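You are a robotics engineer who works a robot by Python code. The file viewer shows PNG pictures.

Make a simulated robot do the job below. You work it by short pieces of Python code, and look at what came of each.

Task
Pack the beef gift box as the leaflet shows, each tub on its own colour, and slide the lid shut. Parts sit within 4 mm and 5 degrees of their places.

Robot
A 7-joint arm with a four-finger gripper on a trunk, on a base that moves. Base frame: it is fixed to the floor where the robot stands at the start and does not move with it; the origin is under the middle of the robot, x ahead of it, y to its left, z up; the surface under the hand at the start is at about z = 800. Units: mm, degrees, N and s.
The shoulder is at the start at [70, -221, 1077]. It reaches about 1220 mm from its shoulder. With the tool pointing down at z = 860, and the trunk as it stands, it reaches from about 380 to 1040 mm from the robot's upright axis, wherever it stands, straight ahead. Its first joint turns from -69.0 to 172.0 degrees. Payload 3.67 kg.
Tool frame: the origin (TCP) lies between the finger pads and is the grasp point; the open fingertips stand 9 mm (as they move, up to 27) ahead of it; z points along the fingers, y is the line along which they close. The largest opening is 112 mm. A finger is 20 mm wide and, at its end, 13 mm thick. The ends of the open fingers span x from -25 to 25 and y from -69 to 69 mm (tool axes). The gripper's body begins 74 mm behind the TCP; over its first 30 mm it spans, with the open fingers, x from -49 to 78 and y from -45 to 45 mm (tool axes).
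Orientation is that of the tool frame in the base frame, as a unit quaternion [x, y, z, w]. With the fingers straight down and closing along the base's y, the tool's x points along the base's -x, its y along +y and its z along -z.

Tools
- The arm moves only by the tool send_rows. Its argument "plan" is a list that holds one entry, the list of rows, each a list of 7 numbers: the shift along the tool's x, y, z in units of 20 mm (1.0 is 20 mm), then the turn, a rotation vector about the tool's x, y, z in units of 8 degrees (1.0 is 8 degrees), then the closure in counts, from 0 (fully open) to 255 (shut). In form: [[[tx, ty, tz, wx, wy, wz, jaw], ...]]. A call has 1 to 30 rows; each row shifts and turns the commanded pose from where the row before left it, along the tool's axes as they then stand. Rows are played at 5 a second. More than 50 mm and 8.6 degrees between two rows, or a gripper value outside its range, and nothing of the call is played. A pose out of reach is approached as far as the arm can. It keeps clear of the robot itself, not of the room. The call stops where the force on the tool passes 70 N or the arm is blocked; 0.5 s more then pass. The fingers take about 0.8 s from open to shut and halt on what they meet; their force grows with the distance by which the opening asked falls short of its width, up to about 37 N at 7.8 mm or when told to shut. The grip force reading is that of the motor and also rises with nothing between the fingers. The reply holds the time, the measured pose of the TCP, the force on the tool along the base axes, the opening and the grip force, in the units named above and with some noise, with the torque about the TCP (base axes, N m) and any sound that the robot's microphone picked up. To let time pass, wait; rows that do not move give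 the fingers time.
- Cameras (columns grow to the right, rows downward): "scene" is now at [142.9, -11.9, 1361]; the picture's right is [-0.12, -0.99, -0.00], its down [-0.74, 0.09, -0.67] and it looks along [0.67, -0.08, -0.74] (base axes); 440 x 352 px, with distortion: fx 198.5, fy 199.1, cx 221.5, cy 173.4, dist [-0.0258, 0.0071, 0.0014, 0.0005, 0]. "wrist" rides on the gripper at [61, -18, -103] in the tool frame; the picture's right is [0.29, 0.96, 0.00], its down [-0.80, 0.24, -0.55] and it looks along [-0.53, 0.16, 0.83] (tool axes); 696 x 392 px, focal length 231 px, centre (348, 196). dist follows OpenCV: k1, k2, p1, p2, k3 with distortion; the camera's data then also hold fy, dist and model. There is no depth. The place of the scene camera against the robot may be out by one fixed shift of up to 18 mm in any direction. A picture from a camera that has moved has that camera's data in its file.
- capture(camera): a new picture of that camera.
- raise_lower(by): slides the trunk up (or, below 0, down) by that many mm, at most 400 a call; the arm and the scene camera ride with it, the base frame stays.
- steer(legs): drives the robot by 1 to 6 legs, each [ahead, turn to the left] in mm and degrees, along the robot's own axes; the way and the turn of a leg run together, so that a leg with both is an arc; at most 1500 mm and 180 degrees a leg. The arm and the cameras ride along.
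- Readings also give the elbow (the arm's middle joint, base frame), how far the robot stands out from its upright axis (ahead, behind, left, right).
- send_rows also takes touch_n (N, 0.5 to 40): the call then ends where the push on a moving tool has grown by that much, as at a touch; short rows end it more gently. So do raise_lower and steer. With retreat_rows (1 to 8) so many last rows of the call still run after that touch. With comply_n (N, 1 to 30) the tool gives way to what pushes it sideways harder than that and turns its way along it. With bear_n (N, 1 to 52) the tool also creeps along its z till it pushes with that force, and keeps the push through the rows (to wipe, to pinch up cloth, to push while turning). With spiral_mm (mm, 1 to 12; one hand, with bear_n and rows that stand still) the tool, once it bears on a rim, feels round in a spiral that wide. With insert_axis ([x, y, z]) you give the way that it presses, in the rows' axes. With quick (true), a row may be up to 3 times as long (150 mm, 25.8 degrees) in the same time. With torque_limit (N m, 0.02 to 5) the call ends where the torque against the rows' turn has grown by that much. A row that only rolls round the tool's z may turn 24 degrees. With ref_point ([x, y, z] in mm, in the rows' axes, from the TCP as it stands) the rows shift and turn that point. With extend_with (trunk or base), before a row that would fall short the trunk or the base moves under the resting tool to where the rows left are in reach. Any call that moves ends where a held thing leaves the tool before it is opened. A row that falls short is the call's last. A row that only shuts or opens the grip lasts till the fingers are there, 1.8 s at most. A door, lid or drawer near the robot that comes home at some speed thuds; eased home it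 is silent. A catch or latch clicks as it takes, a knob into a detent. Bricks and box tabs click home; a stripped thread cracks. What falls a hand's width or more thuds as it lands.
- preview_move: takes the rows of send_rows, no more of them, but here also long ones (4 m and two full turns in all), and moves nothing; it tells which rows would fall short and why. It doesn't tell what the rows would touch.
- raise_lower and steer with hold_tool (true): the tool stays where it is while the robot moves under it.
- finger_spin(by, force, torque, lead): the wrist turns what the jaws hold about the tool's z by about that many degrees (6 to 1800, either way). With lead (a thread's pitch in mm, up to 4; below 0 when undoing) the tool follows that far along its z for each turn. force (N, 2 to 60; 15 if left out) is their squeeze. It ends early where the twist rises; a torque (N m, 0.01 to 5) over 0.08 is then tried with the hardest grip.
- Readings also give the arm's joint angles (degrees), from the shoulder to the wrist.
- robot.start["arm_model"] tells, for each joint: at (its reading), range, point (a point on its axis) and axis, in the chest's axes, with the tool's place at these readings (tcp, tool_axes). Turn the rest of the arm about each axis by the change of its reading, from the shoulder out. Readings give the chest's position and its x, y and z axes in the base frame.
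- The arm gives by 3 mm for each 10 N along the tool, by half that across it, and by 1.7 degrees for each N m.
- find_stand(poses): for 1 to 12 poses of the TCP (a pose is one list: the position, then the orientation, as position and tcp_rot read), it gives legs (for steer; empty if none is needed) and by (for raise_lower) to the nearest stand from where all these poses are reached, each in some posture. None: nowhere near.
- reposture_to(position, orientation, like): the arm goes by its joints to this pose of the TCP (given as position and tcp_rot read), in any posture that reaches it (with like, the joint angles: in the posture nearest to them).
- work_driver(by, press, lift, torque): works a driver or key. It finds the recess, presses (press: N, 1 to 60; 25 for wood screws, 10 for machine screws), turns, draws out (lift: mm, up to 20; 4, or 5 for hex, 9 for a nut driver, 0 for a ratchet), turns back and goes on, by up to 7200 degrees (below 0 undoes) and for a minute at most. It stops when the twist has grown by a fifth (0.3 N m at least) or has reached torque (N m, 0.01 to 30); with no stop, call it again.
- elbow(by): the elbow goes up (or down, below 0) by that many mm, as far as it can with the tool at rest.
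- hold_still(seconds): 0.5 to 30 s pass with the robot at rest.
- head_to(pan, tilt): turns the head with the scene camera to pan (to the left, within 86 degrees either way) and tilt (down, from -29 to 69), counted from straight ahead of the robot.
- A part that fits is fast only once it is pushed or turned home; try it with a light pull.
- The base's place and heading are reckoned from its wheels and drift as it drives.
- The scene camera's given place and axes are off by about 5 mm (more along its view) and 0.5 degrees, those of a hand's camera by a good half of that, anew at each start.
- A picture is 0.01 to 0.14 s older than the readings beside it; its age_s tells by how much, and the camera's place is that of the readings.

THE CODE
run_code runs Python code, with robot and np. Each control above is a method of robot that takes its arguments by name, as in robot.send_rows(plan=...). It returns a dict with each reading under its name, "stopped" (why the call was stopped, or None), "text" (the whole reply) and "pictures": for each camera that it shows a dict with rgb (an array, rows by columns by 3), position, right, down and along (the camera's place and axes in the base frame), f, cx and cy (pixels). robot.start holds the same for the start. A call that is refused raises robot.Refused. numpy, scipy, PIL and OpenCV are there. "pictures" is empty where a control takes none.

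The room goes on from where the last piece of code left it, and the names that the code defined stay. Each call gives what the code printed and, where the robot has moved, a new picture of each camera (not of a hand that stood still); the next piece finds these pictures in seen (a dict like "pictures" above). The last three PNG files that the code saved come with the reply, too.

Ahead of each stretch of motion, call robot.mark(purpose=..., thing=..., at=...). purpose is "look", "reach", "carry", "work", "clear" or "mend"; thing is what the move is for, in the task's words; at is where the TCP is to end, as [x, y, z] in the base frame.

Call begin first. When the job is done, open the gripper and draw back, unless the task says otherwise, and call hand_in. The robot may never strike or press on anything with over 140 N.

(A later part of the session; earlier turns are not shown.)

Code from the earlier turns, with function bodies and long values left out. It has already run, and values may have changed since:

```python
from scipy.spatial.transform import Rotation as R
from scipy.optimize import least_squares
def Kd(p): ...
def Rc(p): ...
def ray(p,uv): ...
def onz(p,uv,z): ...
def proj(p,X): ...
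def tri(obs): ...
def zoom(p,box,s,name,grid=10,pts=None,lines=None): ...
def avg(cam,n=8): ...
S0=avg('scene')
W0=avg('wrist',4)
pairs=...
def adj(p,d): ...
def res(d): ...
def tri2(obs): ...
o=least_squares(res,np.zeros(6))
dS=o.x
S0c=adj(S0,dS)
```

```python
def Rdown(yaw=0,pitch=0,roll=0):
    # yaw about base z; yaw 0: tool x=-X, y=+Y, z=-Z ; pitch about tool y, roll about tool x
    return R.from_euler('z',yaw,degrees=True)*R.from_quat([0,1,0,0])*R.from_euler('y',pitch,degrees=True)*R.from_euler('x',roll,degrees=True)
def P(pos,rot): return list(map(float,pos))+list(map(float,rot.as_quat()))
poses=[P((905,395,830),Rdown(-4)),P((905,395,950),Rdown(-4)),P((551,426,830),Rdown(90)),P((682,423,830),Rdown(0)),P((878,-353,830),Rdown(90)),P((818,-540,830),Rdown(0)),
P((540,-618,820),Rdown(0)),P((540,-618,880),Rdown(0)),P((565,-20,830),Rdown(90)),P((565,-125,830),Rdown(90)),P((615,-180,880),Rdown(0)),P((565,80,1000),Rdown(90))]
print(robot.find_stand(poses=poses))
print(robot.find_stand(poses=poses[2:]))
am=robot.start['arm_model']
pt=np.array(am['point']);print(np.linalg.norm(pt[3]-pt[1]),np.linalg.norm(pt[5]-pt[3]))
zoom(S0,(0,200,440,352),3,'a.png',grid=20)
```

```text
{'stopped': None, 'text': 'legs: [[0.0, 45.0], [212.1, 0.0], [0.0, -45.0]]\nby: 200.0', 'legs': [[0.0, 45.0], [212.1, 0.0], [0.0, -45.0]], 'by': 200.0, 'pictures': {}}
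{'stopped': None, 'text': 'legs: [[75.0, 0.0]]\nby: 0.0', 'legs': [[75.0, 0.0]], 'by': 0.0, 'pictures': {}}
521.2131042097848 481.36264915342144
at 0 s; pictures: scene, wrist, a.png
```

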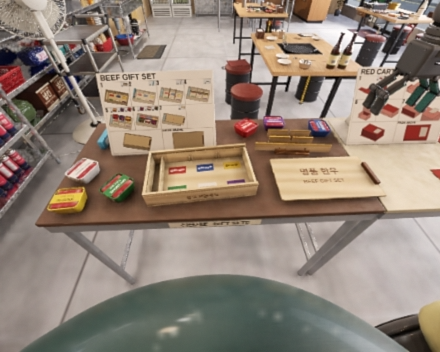

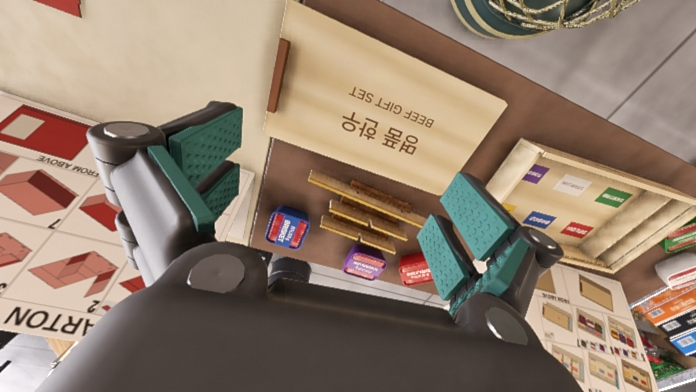

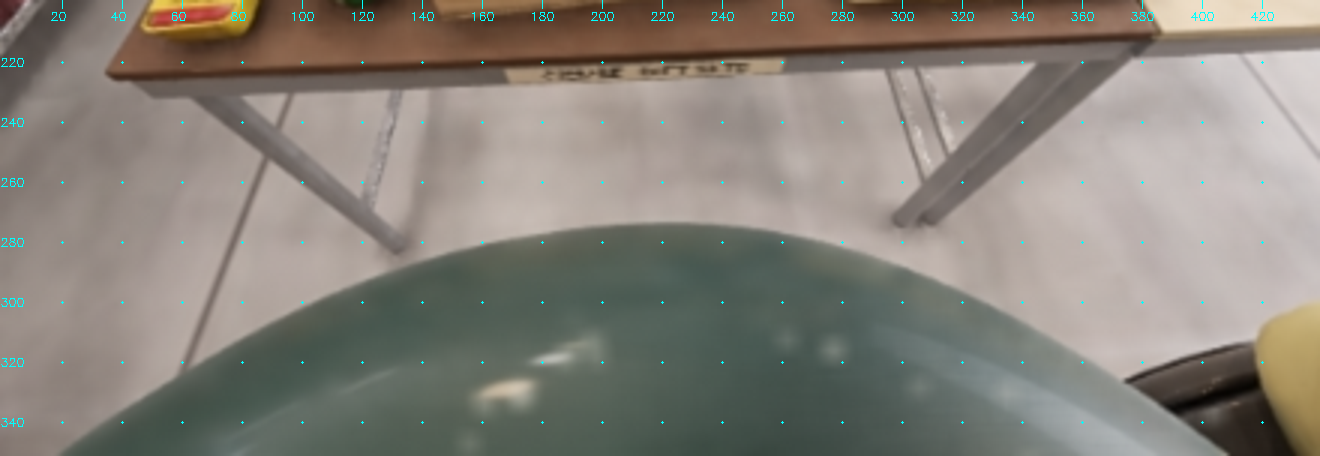

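```python
q0=np.array(am['at']);RNG=np.array(am['range']);AX=np.array(am['axis']);AX/=np.linalg.norm(AX,axis=1)[:,None];PT=np.array(am['point'])
T0p=np.array(am['tcp']);T0R=R.from_matrix(np.array(am['tool_axes']).T).as_matrix()
def rot(a,t):
    K=np.array([[0,-a[2],a[1]],[a[2],0,-a[0]],[-a[1],a[0],0]]);return np.eye(3)+np.sin(t)*K+(1-np.cos(t))*K@K
def fk(q):
    M=np.eye(3);t=np.zeros(3);pts=[];axs=[]
    for i in range(7):
        pts.append(M@PT[i]+t);axs.append(M@AX[i])
        Ri=rot(AX[i],np.radians(q[i]-q0[i]));ti=PT[i]-Ri@PT[i]
        t=M@ti+t;M=M@Ri
    return M@T0p+t,M@T0R,np.array(pts),np.array(axs)
def ik(p,Rm,qi,w=0.02):
    def f(q):
        a,b,_,_=fk(q)
        return np.r_[a-p,R.from_matrix(b@Rm.T).as_rotvec()*300,(q-qi)*w]
    o=least_squares(f,np.clip(qi,RNG[:,0]+.1,RNG[:,1]-.1),bounds=(RNG[:,0],RNG[:,1]),max_nfev=60)
    return o.x,np.linalg.norm(o.fun[:6])
def tochest(pos,rt,stand):
    x,y,h,z=stand;H=R.from_euler('z',h,degrees=True)
    return H.inv().apply(np.array(pos,float)-[x,y,z]),(H.inv()*rt).as_matrix()
targets={'ice':((905,395,830),Rdown(-4)),'iceup':((860,420,1000),Rdown(-4)),'yel':((551,426,830),Rdown(90)),'yel-':((551,426,830),Rdown(-90)),'white':((682,423,830),Rdown(-30)),'purple':((878,-353,830),Rdown(90)),'blue':((818,-540,830),Rdown(0)),
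'lid':((540,-618,820),Rdown(0)),'cellW':((565,-20,830),Rdown(90)),'cellP':((565,-125,830),Rdown(90)),'cellG':((565,80,950),Rdown(90)),'lidend':((615,-180,880),Rdown(0))}
for stand in [(0,0,0,1077),(60,15,25,1077),(80,25,30,1077),(50,15,35,1077)]:
    print(stand)
    for k,(p,r) in targets.items():
        pc,Rm=tochest(p,r,stand);q,e=ik(pc,Rm,q0)
        el=R.from_euler('z',stand[2],degrees=True).apply(fk(q)[2][3])+[stand[0],stand[1],stand[3]]
        print('  ',k,q.round(),round(e,1),el.round())
```

```text
(0, 0, 0, 1077)
   ice [ 88. -23.  90.  27. -91. -84.  54.] 39.7 [ 534.   16. 1063.]
   iceup [101. -23.  90.  31. -82. -92.  59.] 37.1 [ 527.   16. 1162.]
   yel [119. -23.  60.  81. -51. -58.  -5.] 0.0 [ 487.   11. 1287.]
   yel- [120. -23.  58.  81. -48. -57. 172.] 8.6 [ 483.   11. 1294.]
   white [112. -23.  56.  64. -50. -65. 101.] 0.0 [ 511.   10. 1231.]
   purple [126.  13.   1.  79. -12. -48. -92.] 0.0 [ 500. -335. 1349.]
   blue [127.  14. -20.  80.  10. -47. -30.] 0.0 [ 490. -359. 1354.]
   lid [147.  25. -33. 113.  -1. -27. -39.] 0.0 [ 345. -457. 1451.]
   cellW [146.  -9.  21. 124. -12. -22. -57.] 0.0 [ 383. -130. 1484.]
   cellP [146.  -1.  12. 128. -19. -20. -62.] 0.0 [ 387. -208. 1491.]
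   cellG [157. -12.  30. 117.  -3. -38. -56.] 0.0 [ 297.  -98. 1530.]
   lidend [150. -12.  -2. 122.  23. -30. -17.] 0.0 [ 354. -117. 1501.]
(60, 15, 25, 1077)
   ice [120. -23. -12.  65.  26. -57.  28.] 0.0 [ 529.  206. 1285.]
   iceup [133. -23.  -5.  67.  21. -67.  34.] 0.0 [ 472.  184. 1380.]
   yel [143. -23.  27. 104.   0. -33. -30.] 0.0 [ 405.  173. 1435.]
   yel- [143. -23.  27. 104.   0. -33. 150.] 0.0 [ 405.  173. 1435.]
   white [137. -23.  15.  93.   9. -40.  74.] 0.0 [ 447.  185. 1398.]
   purple [151.  38. -25. 101. -28. -38. -85.] 0.0 [ 558. -366. 1411.]
   blue [151.  37. -48.  98.   2. -37. -34.] 0.0 [ 555. -364. 1414.]
   lid [170.  36. -77. 120.   6. -23. -61.] 0.0 [ 428. -427. 1469.]
   cellW [153.   4.  -2. 144. -16.  -9. -53.] 4.7 [ 479.  -75. 1520.]
   cellP [155.  14. -16. 144. -26. -12. -59.] 24.1 [ 495. -174. 1518.]
   cellG [166.   1.  10. 138.  -6. -29. -50.] 0.0 [ 360.  -88. 1574.]
   lidend [159.   6. -29. 142.  18. -18. -21.] 0.0 [ 441. -126. 1547.]
(80, 25, 30, 1077)
   ice [123. -21. -15.  75.  30. -53.  24.] 0.0 [ 533.  238. 1314.]
   iceup [137. -23. -11.  76.  27. -64.  29.] 0.0 [ 462.  217. 1402.]
   yel [146. -23.  23. 110.   9. -30. -36.] 0.0 [ 397.  203. 1449.]
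   yel- [146. -23.  23. 110.   9. -30. 144.] 0.0 [ 397.  203. 1449.]
   white [139. -23.   9.  99.  18. -37.  68.] 0.0 [ 440.  219. 1414.]
   purple [160.  41. -36. 105. -31. -36. -84.] 0.0 [ 568. -364. 1420.]
   blue [158.  40. -58. 100.   1. -35. -36.] 0.0 [ 570. -358. 1422.]
   lid [170.  37. -88. 120.  22. -25. -79.] 0.0 [ 482. -394. 1464.]
   cellW [153.   8.  -8. 144. -16. -13. -54.] 37.3 [ 521.  -66. 1518.]
   cellP [159.  23. -23. 144. -40. -18. -50.] 52.7 [ 531. -215. 1509.]
   cellG [170.   2.   5. 143.  -7. -27. -49.] 0.0 [ 373.  -83. 1582.]
   lidend [161.   8. -37. 144.  16. -18. -23.] 10.1 [ 467. -121. 1552.]
(50, 15, 35, 1077)
   ice [121. -15. -18.  73.  29. -54.  24.] 0.0 [ 530.  236. 1308.]
   iceup [134. -19. -17.  74.  29. -65.  27.] 0.0 [ 455.  225. 1393.]
   yel [144. -19.  17. 110.   9. -30. -37.] 0.0 [ 390.  206. 1448.]
   yel- [145. -23.  15. 110.  18. -31. 135.] 0.0 [ 361.  222. 1444.]
   white [137. -23.   0.  98.  27. -39.  60.] 0.0 [ 406.  243. 1403.]
   purple [163.  44. -41. 103. -30. -38. -85.] 0.0 [ 558. -360. 1411.]
   blue [160.  42. -63.  97.   1. -37. -36.] 0.0 [ 562. -352. 1413.]
   lid [170.  39. -93. 118.  27. -27. -82.] 0.0 [ 489. -378. 1456.]
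   cellW [154.  11. -14. 144. -18. -12. -55.] 25.8 [ 505.  -69. 1519.]
   cellP [160.  22. -30. 144. -34. -15. -57.] 39.1 [ 511. -192. 1514.]
   cellG [169.   4.  -1. 141.  -9. -28. -50.] 0.0 [ 367.  -82. 1579.]
   lidend [162.  11. -42. 143.  15. -17. -23.] 0.0 [ 452. -122. 1551.]
at 0 s; pictures: none, as the robot has not moved
```

```python
for stand in [(0,0,20,1077),(0,0,25,1077),(0,0,25,1150),(0,0,30,1150),(20,5,22,1130)]:
    print(stand)
    for k,(p,r) in targets.items():
        pc,Rm=tochest(p,r,stand);q,e=ik(pc,Rm,q0)
        el=R.from_euler('z',stand[2],degrees=True).apply(fk(q)[2][3])+[stand[0],stand[1],stand[3]]
        print('  ',k,q.round(),round(e,1),el.round())
```

```text
(0, 0, 20, 1077)
   ice [109. -23. -13.  43.  21. -68.  33.] 0.0 [ 513.  160. 1202.]
   iceup [123. -23.  -4.  46.  16. -76.  38.] 0.0 [ 470.  150. 1305.]
   yel [137. -23.  29.  94.  -7. -39. -29.] 0.0 [ 388.  140. 1403.]
   yel- [137. -23.  29.  94.  -7. -39. 151.] 0.0 [ 388.  140. 1403.]
   white [130. -23.  17.  80.   1. -46.  77.] 0.0 [ 430.  148. 1356.]
   purple [140.  33. -15.  91. -21. -43. -88.] 0.0 [ 528. -354. 1382.]
   blue [140.  33. -37.  89.   4. -42. -31.] 0.0 [ 520. -364. 1386.]
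   lid [165.  36. -62. 116.  -4. -25. -44.] 0.0 [ 371. -452. 1461.]
   cellW [149.   3.   3. 135. -15. -15. -54.] 0.0 [ 429. -106. 1505.]
   cellP [152.  11.  -8. 138. -23. -14. -60.] 0.0 [ 432. -185. 1510.]
   cellG [160.  -1.  13. 128.  -6. -33. -53.] 0.0 [ 330.  -93. 1554.]
   lidend [153.   2. -21. 132.  20. -24. -18.] 0.0 [ 397. -121. 1527.]
(0, 0, 25, 1077)
   ice [112. -20. -16.  50.  25. -65.  30.] 0.0 [ 510.  182. 1226.]
   iceup [124. -23. -14.  52.  26. -74.  32.] 0.0 [ 453.  182. 1320.]
   yel [139. -23.  22.  97.   2. -37. -35.] 0.0 [ 369.  166. 1414.]
   yel- [139. -23.  22.  97.   3. -37. 145.] 0.0 [ 369.  166. 1414.]
   white [132. -23.  10.  84.  11. -45.  71.] 0.0 [ 412.  179. 1367.]
   purple [145.  38. -20.  93. -24. -42. -87.] 0.0 [ 532. -358. 1386.]
   blue [145.  37. -43.  90.   3. -41. -31.] 0.0 [ 526. -363. 1391.]
   lid [170.  37. -70. 116.  -4. -25. -46.] 0.0 [ 376. -447. 1461.]
   cellW [151.   6.  -2. 137. -16. -14. -54.] 0.0 [ 439.  -98. 1509.]
   cellP [154.  13. -15. 140. -24. -12. -60.] 0.0 [ 441. -178. 1514.]
   cellG [162.   1.   8. 130.  -7. -32. -52.] 0.0 [ 337.  -91. 1560.]
   lidend [155.   5. -27. 134.  19. -23. -19.] 0.0 [ 407. -120. 1532.]
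(0, 0, 25, 1150)
   ice [106. -20. -17.  48.  25. -61.  31.] 0.0 [ 523.  185. 1255.]
   iceup [121. -23. -13.  55.  25. -68.  32.] 0.0 [ 464.  189. 1369.]
   yel [132. -23.  22.  96.  -4. -32. -30.] 0.0 [ 405.  183. 1441.]
   yel- [132. -23.  22.  96.  -4. -32. 150.] 0.0 [ 405.  183. 1441.]
   white [125. -23.   9.  83.   8. -40.  73.] 0.0 [ 439.  191. 1397.]
   purple [138.  40. -18.  92. -24. -37. -86.] 0.0 [ 564. -358. 1416.]
   blue [139.  40. -39.  89.   4. -36. -32.] 0.0 [ 553. -377. 1419.]
   lid [166.  44. -68. 115.  -4. -19. -46.] 0.0 [ 410. -481. 1484.]
   cellW [140.   4.  -3. 136. -17.  -5. -53.] 0.0 [ 498.  -56. 1527.]
   cellP [142.  12. -14. 139. -24.  -2. -60.] 0.0 [ 512. -138. 1530.]
   cellG [154.  -0.   7. 131.  -8. -23. -51.] 0.0 [ 392.  -54. 1600.]
   lidend [148.  11. -24. 134.  19. -13. -20.] 0.0 [ 476. -144. 1561.]
(0, 0, 30, 1150)
   ice [109. -16. -18.  54.  26. -58.  29.] 0.0 [ 527.  202. 1278.]
   iceup [123. -20. -16.  60.  27. -66.  30.] 0.0 [ 462.  206. 1386.]
   yel [133. -23.  16. 100.   7. -30. -39.] 0.0 [ 385.  212. 1450.]
   yel- [133. -23.  16. 100.   7. -30. 141.] 0.0 [ 385.  212. 1450.]
   white [126. -23.   2.  87.  19. -39.  65.] 0.0 [ 421.  224. 1404.]
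   purple [143.  45. -24.  93. -27. -36. -86.] 0.0 [ 568. -361. 1420.]
   blue [144.  45. -46.  90.   3. -35. -33.] 0.0 [ 558. -376. 1422.]
   lid [170.  45. -77. 115.   3. -19. -54.] 0.0 [ 426. -465. 1484.]
   cellW [141.   8.  -8. 138. -17.  -3. -54.] 0.0 [ 511.  -46. 1529.]
   cellP [144.  16. -20. 141. -25.  -0. -61.] 0.0 [ 526. -129. 1531.]
   cellG [155.   3.   2. 134.  -9. -21. -50.] 0.0 [ 401.  -49. 1605.]
   lidend [150.  15. -30. 136.  18. -12. -20.] 0.0 [ 487. -145. 1564.]
(20, 5, 22, 1130)
   ice [110. -23. -13.  51.  23. -60.  31.] 0.0 [ 526.  182. 1259.]
   iceup [124. -23.  -4.  56.  18. -68.  36.] 0.0 [ 478.  168. 1372.]
   yel [134. -23.  27.  97.  -9. -33. -25.] 0.0 [ 422.  165. 1435.]
   yel- [134. -23.  27.  97.  -9. -33. 155.] 0.0 [ 422.  165. 1435.]
   white [128. -23.  15.  84.   2. -40.  78.] 0.0 [ 456.  171. 1394.]
   purple [139.  37. -16.  94. -24. -37. -86.] 0.0 [ 562. -360. 1415.]
   blue [140.  37. -38.  92.   4. -36. -32.] 0.0 [ 553. -375. 1418.]
   lid [165.  42. -66. 117.  -5. -20. -46.] 0.0 [ 406. -476. 1482.]
   cellW [143.   2.   0. 137. -16.  -6. -53.] 0.0 [ 490.  -64. 1525.]
   cellP [145.  10. -12. 141. -24.  -4. -60.] 0.0 [ 503. -144. 1528.]
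   cellG [157.  -2.  11. 132.  -7. -25. -51.] 0.0 [ 382.  -64. 1593.]
   lidend [150.   7. -22. 135.  20. -15. -19.] 0.0 [ 465. -140. 1557.]
at 0 s; pictures: none, as the robot has not moved
```

```python
robot.mark(purpose="reach",thing="ice pack",at=[690,-245,1100])
r=robot.steer(legs=[[0,24]]);print(r['text'])
```

```text
time_s: 1.9
position: [693.3, -241.0, 1101.0]
tcp_rot: [-0.21, 0.978, 0.001, 0.0]
force: [-0.1, -0.5, 0.6]
wrist_torque: [-0.01, 0.0, 0.05]
width: 112.0
finger_force: 0.1
joint angles: [169.6, 4.3, -32.3, 115.6, 2.5, -53.3, -33.9]
elbow: [293.0, -174.8, 1578.9]
trunk travel left (down, up): [-525.0, 315.0]
robot x, y, heading: [2.6, 4.2, 24.4]
stands out: [601.0, 280.0, 300.0, 584.0]
chest position: [0.5, -0.8, 1077.1]
chest axes: [[0.9111, 0.4122, -0.0004], [-0.4122, 0.9111, 0.0001], [0.0005, 0.0, 1.0]]
head pan, tilt: [-7.0, 47.8]
at 2 s; pictures: scene, wrist
```

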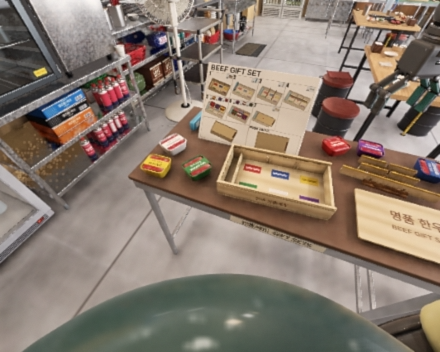

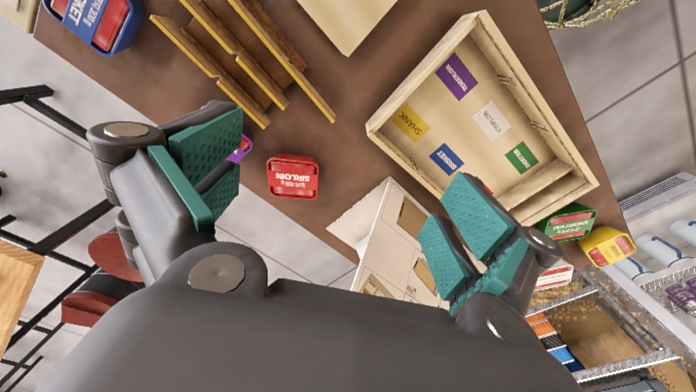

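```python
S1=avg('scene');W1=avg('wrist',4)
r1=robot.capture(camera='wrist');print(r1['text'])
print({a:b for a,b in W1.items() if a!='rgb'})
zoom(W1,(355,0,615,240),5,'a.png')
zoom(W1,(30,0,440,270),3.5,'b.png',grid=20)
zoom(S1,(120,50,345,230),6,'c.png')
```

```text
taken
{'position': array([ 644.8, -284. , 1205. ]), 'right': array([-6.566e-01,  7.542e-01, -1.000e-04]), 'down': array([0.6281, 0.547 , 0.5534]), 'along': array([ 0.4175,  0.3634, -0.8329]), 'f': 230.9, 'cx': 348.0, 'cy': 196.0, 'age_s': 0.121}
at 2 s; pictures: a.png, b.png, c.png
```

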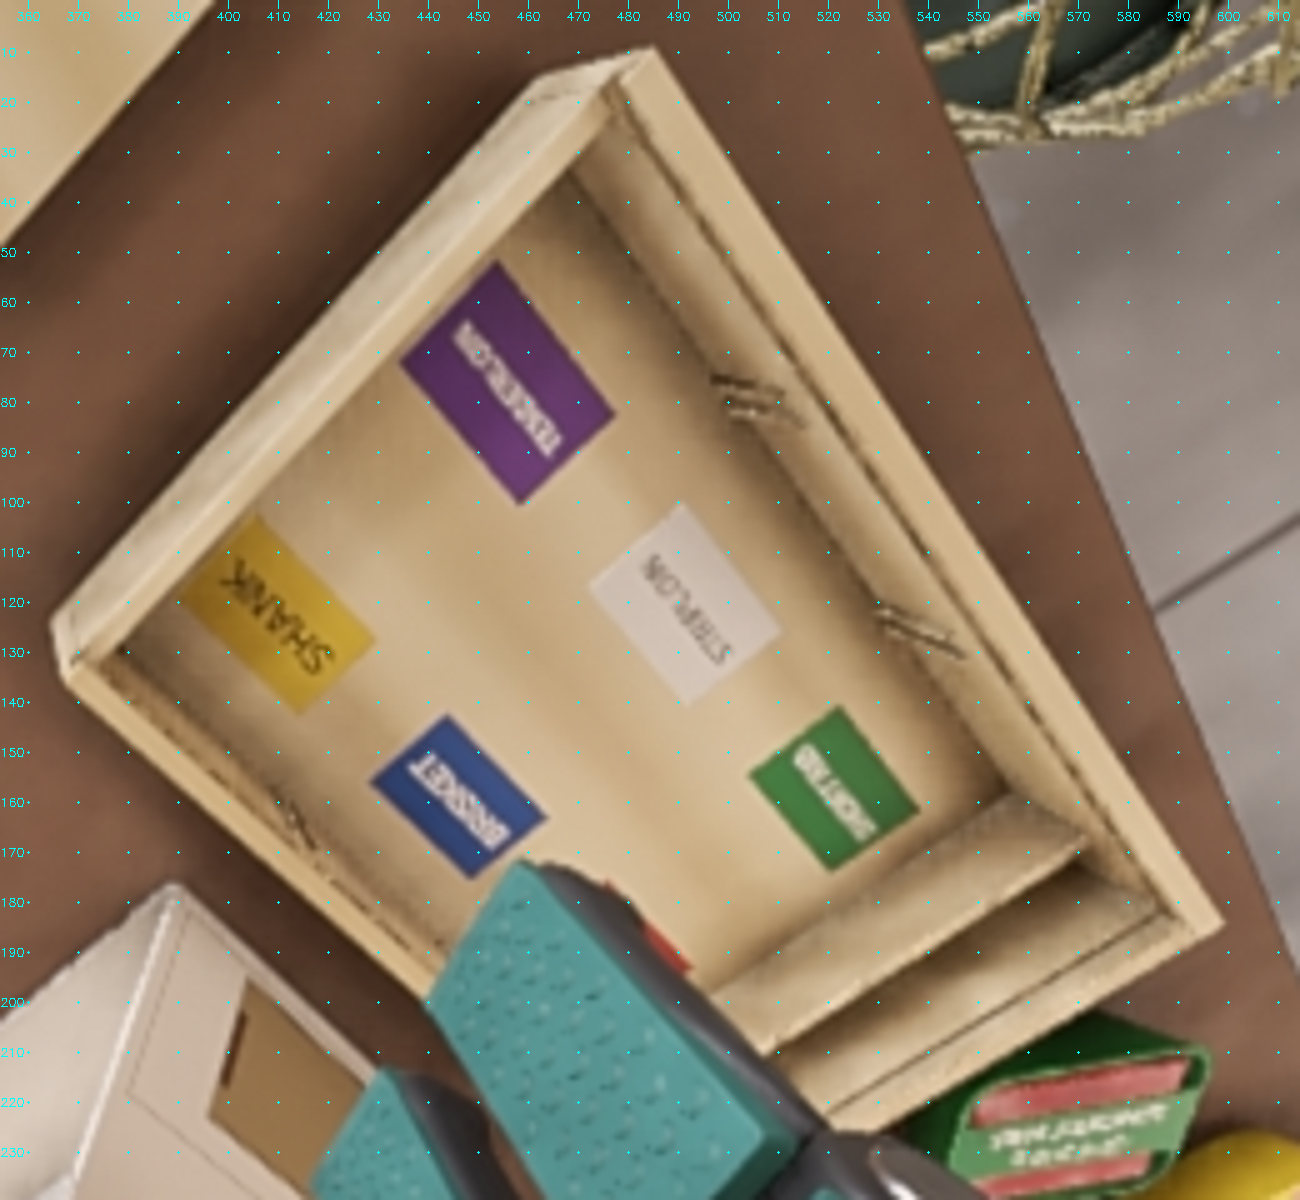

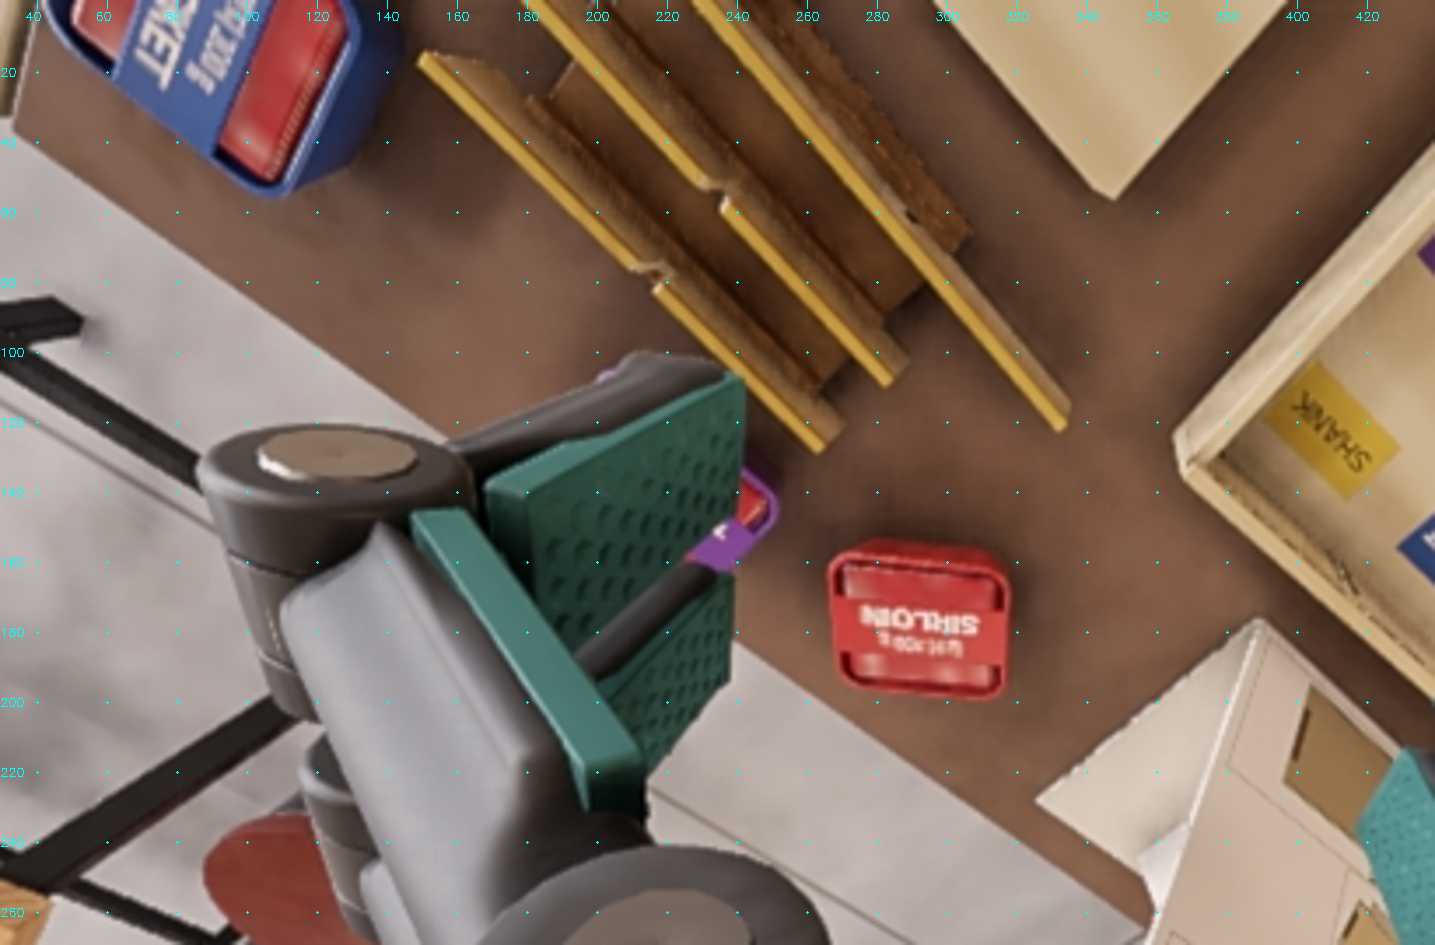

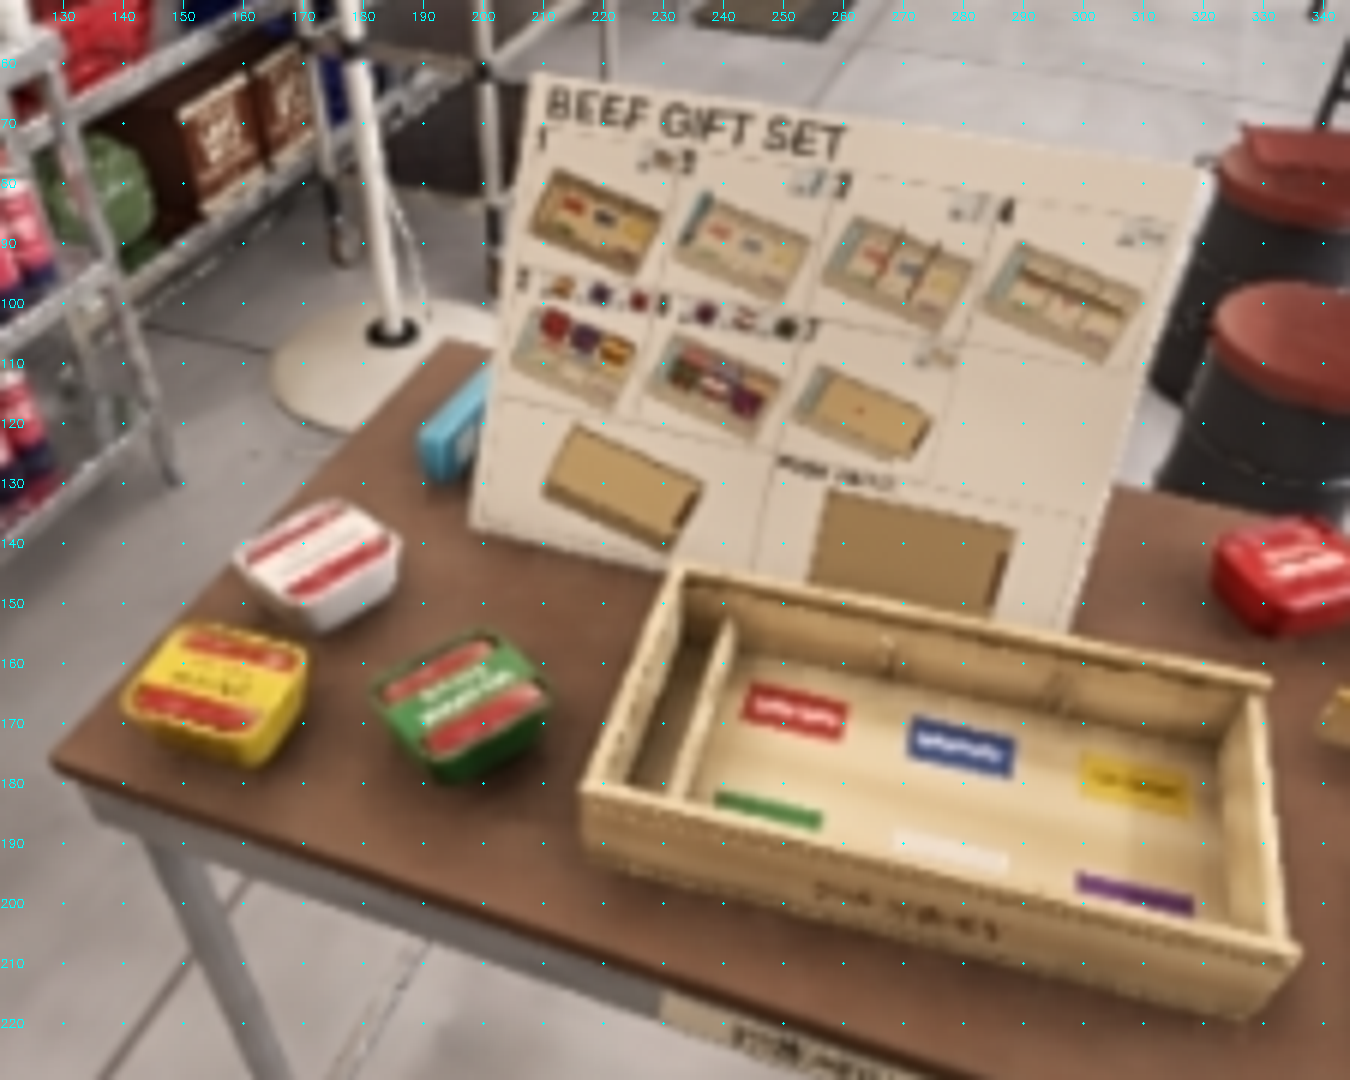

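```python
from scipy.interpolate import CubicSpline, PchipInterpolator
from scipy.spatial.transform import Slerp
ST={'r':r,'jaw':0}
def cur():
    r=ST['r'];return np.array(r['position'],float),R.from_quat(r['tcp_rot'])
def mkrows(wps,step=45,astep=7.5,blend=40,start=None,ease=True,jaw0=None):
    """wps: list of (pos,rot|None,jaw|None). rounded corners, eased ends."""
    p0,r0=start or cur();j0=ST['jaw'] if jaw0 is None else jaw0
    Ps=[p0];Rs=[r0];Js=[j0]
    for w in wps:
        Ps.append(np.array(w[0],float));Rs.append(w[1] if len(w)>1 and w[1] is not None else Rs[-1]);Js.append(w[2] if len(w)>2 and w[2] is not None else Js[-1])
    Ps=np.array(Ps)
    seg=[max(np.linalg.norm(Ps[i+1]-Ps[i])/step,np.degrees((Rs[i].inv()*Rs[i+1]).magnitude())/astep,1e-3) for i in range(len(Ps)-1)]
    S=np.r_[0,np.cumsum(seg)];sl=Slerp(S,R.concatenate(Rs))
    lin=lambda s:np.array([np.interp(s,S,Ps[:,k]) for k in range(3)])
    bl=blend if hasattr(blend,'__len__') else [blend]*(len(Ps)-2)
    def pos(s):
        for i in range(1,len(Ps)-1):
            b=min(bl[i-1]/step,seg[i-1]/2,seg[i]/2)
            if b>0 and abs(s-S[i])<b:
                t=(s-S[i]+b)/(2*b);return (1-t)**2*lin(S[i]-b)+2*t*(1-t)*Ps[i]+t*t*lin(S[i]+b)
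        return lin(s)
    L=S[-1]
    n=max(1,int(np.ceil(L)))
    while True:
        v=np.ones(n)
        if ease and n>=3:
            v=np.minimum(1,np.minimum((np.arange(n)+1)/2.5,(n-np.arange(n))/2.5))
        if v.sum()>=L-1e-9 or (not ease): break
        n+=1
    ss=np.minimum(np.cumsum(v)/v.sum()*L,L)
    rows=[];pp,rr=p0,r0
    for s in ss:
        p=pos(s);rt=sl(s)
        rows.append([*(rr.inv().apply(p-pp)/20),*(np.degrees((rr.inv()*rt).as_rotvec())/8),float(round(np.interp(s,S,Js)))])
        pp,rr=p,rt
    return [[float(x) for x in row] for row in rows]
LOG=[]
def show(r):
    p=np.array(r['position']);rt=R.from_quat(r['tcp_rot']);e=(rt*R.from_quat([0,1,0,0]).inv()).as_euler('xyz',degrees=True)
    print('t',r['time_s'],'pos',p,'rpy',e.round(2),'F',r['force'],'T',r['wrist_torque'],'w',r['width'],'ff',r['finger_force'],'q',r['joint angles'],'stop',r['stopped'])
    std=('time_s','position','tcp_rot','force:','wrist_torque','width','finger_force','joint angles','elbow','trunk travel','robot x','stands out','chest','head pan')
    ex=[l for l in r['text'].split('\n') if not l.startswith(std)]
    if ex: print('   ',ex)
def send(rows,**kw):
    for i in range(0,len(rows),30):
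        r=robot.send_rows(plan=[rows[i:i+30]],**kw);ST['r']=r;ST['jaw']=rows[i:i+30][-1][6];LOG.append(r);show(r)
        if r['stopped']: break
    return r
def go(wps,step=45,astep=7.5,blend=40,ease=True,tail=0,**kw):
    rows=mkrows(wps,step,astep,blend,ease=ease)
    rows+=[[0]*6+[rows[-1][6]]]*tail
    return send(rows,**kw)
def prev(wps,**kw):
    rows=mkrows(wps,**kw);print(len(rows),robot.preview_move(plan=[rows[:30]])['text'])
prev([((640,20,1020),Rdown(10)),((730,430,1020),Rdown(0)),((900,410,1000),Rdown(-4)),((905,398,835),Rdown(-4))])
```

```text
25 every row is in reach
at 2 s; pictures: scene, wrist
```

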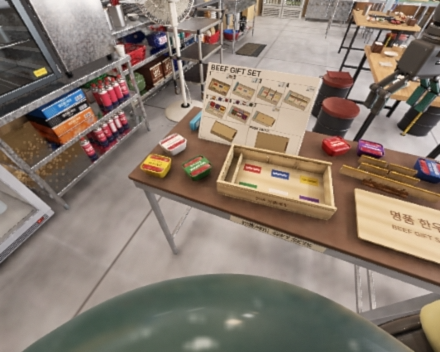

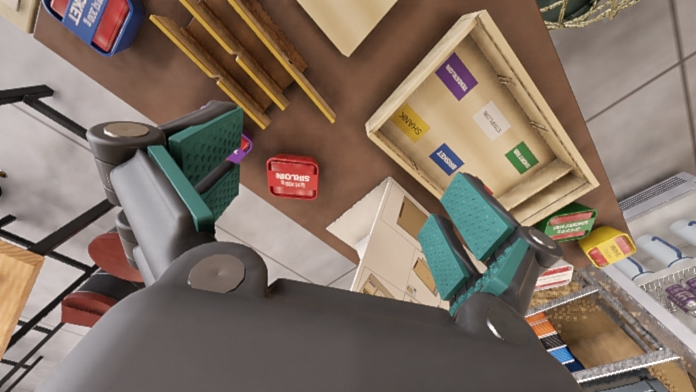

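```python
robot.mark(purpose="reach",thing="ice pack",at=[605,50,1020])
r=go([((605,50,1020),Rdown(8))])
W2=avg('wrist',4);S2=avg('scene',4)
zoom(W2,(0,0,696,392),2,'a.png',grid=0)
```

```text
t 4.3 pos [ 606.5   50.1 1020.1] rpy [-0.23  0.02  7.91] F [0.0, 0.2, -0.2] T [-0.02, 0.0, 0.0] w 112.0 ff 0.1 q [166.3, -13.0, -5.7, 124.8, 20.0, -44.4, -0.9] stop None
    ["joints allow a turn about the tool's z of: [10.0, -250.0]"]
at 4 s; pictures: scene, wrist, a.png
```

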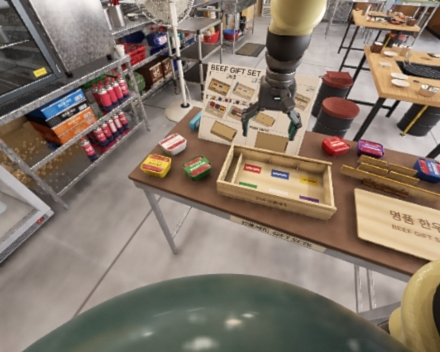

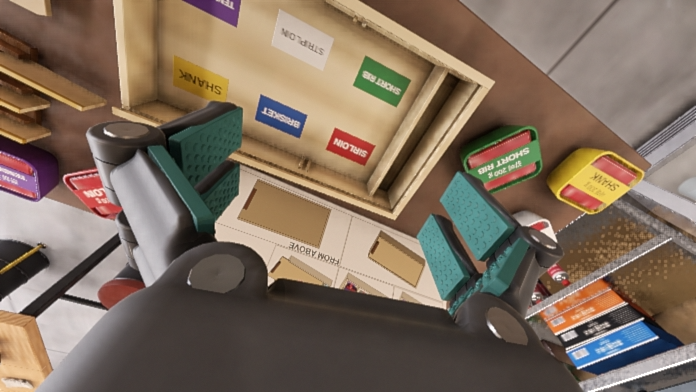

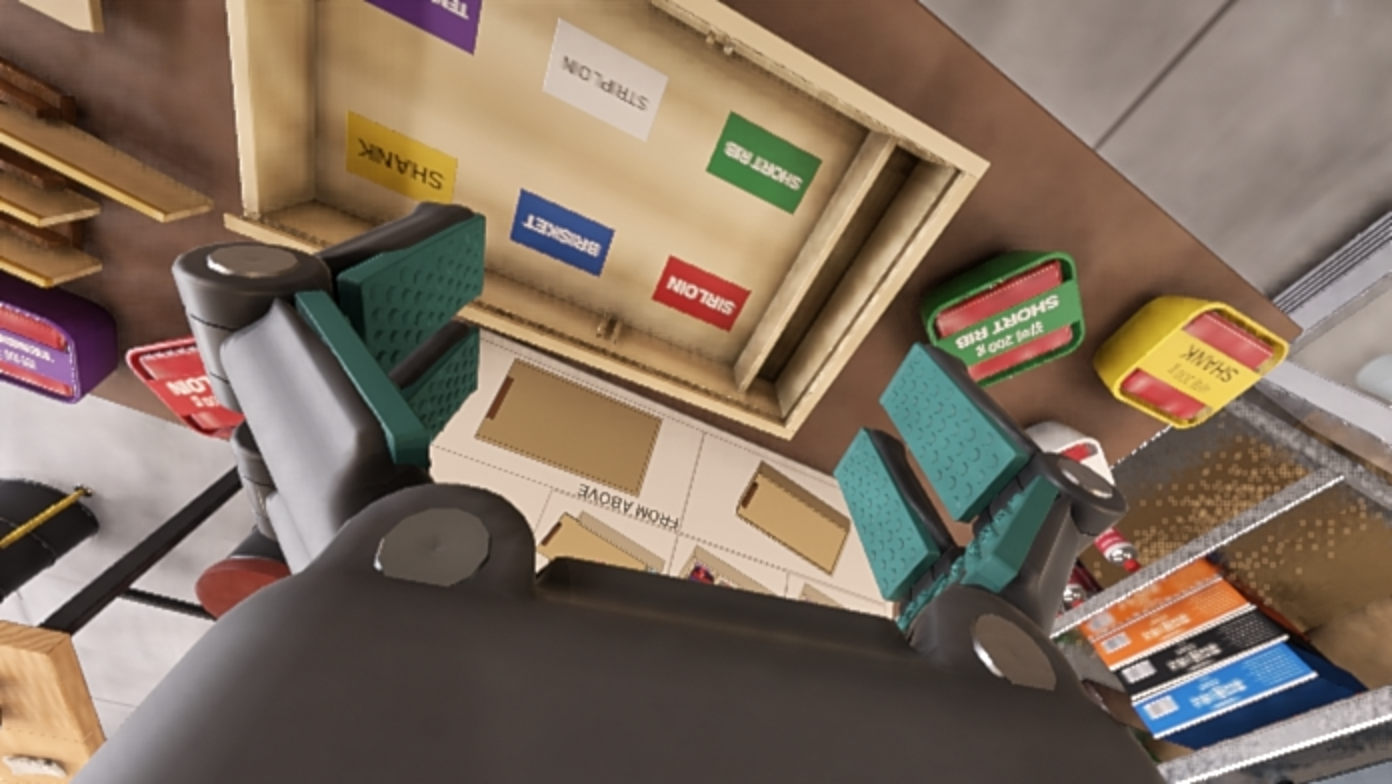

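```python
for a in (8,16,32,64,100,-100,-170):
    n=int(np.ceil(abs(a)/8))
    print(a,robot.preview_move(plan=[[[0,0,0,0,0,a/8/n,0]]*n])['text'])
zoom(W2,(320,0,510,230),6,'a.png')
zoom(W2,(100,0,340,190),6,'b.png')
zoom(W2,(450,110,660,230),7,'c.png')
```

```text
8 every row is in reach
16 every row is in reach
32 every row is in reach
64 every row is in reach
100 every row is in reach
-100 every row is in reach
-170 every row is in reach
at 4 s; pictures: scene, wrist, a.png, b.png, c.png
```

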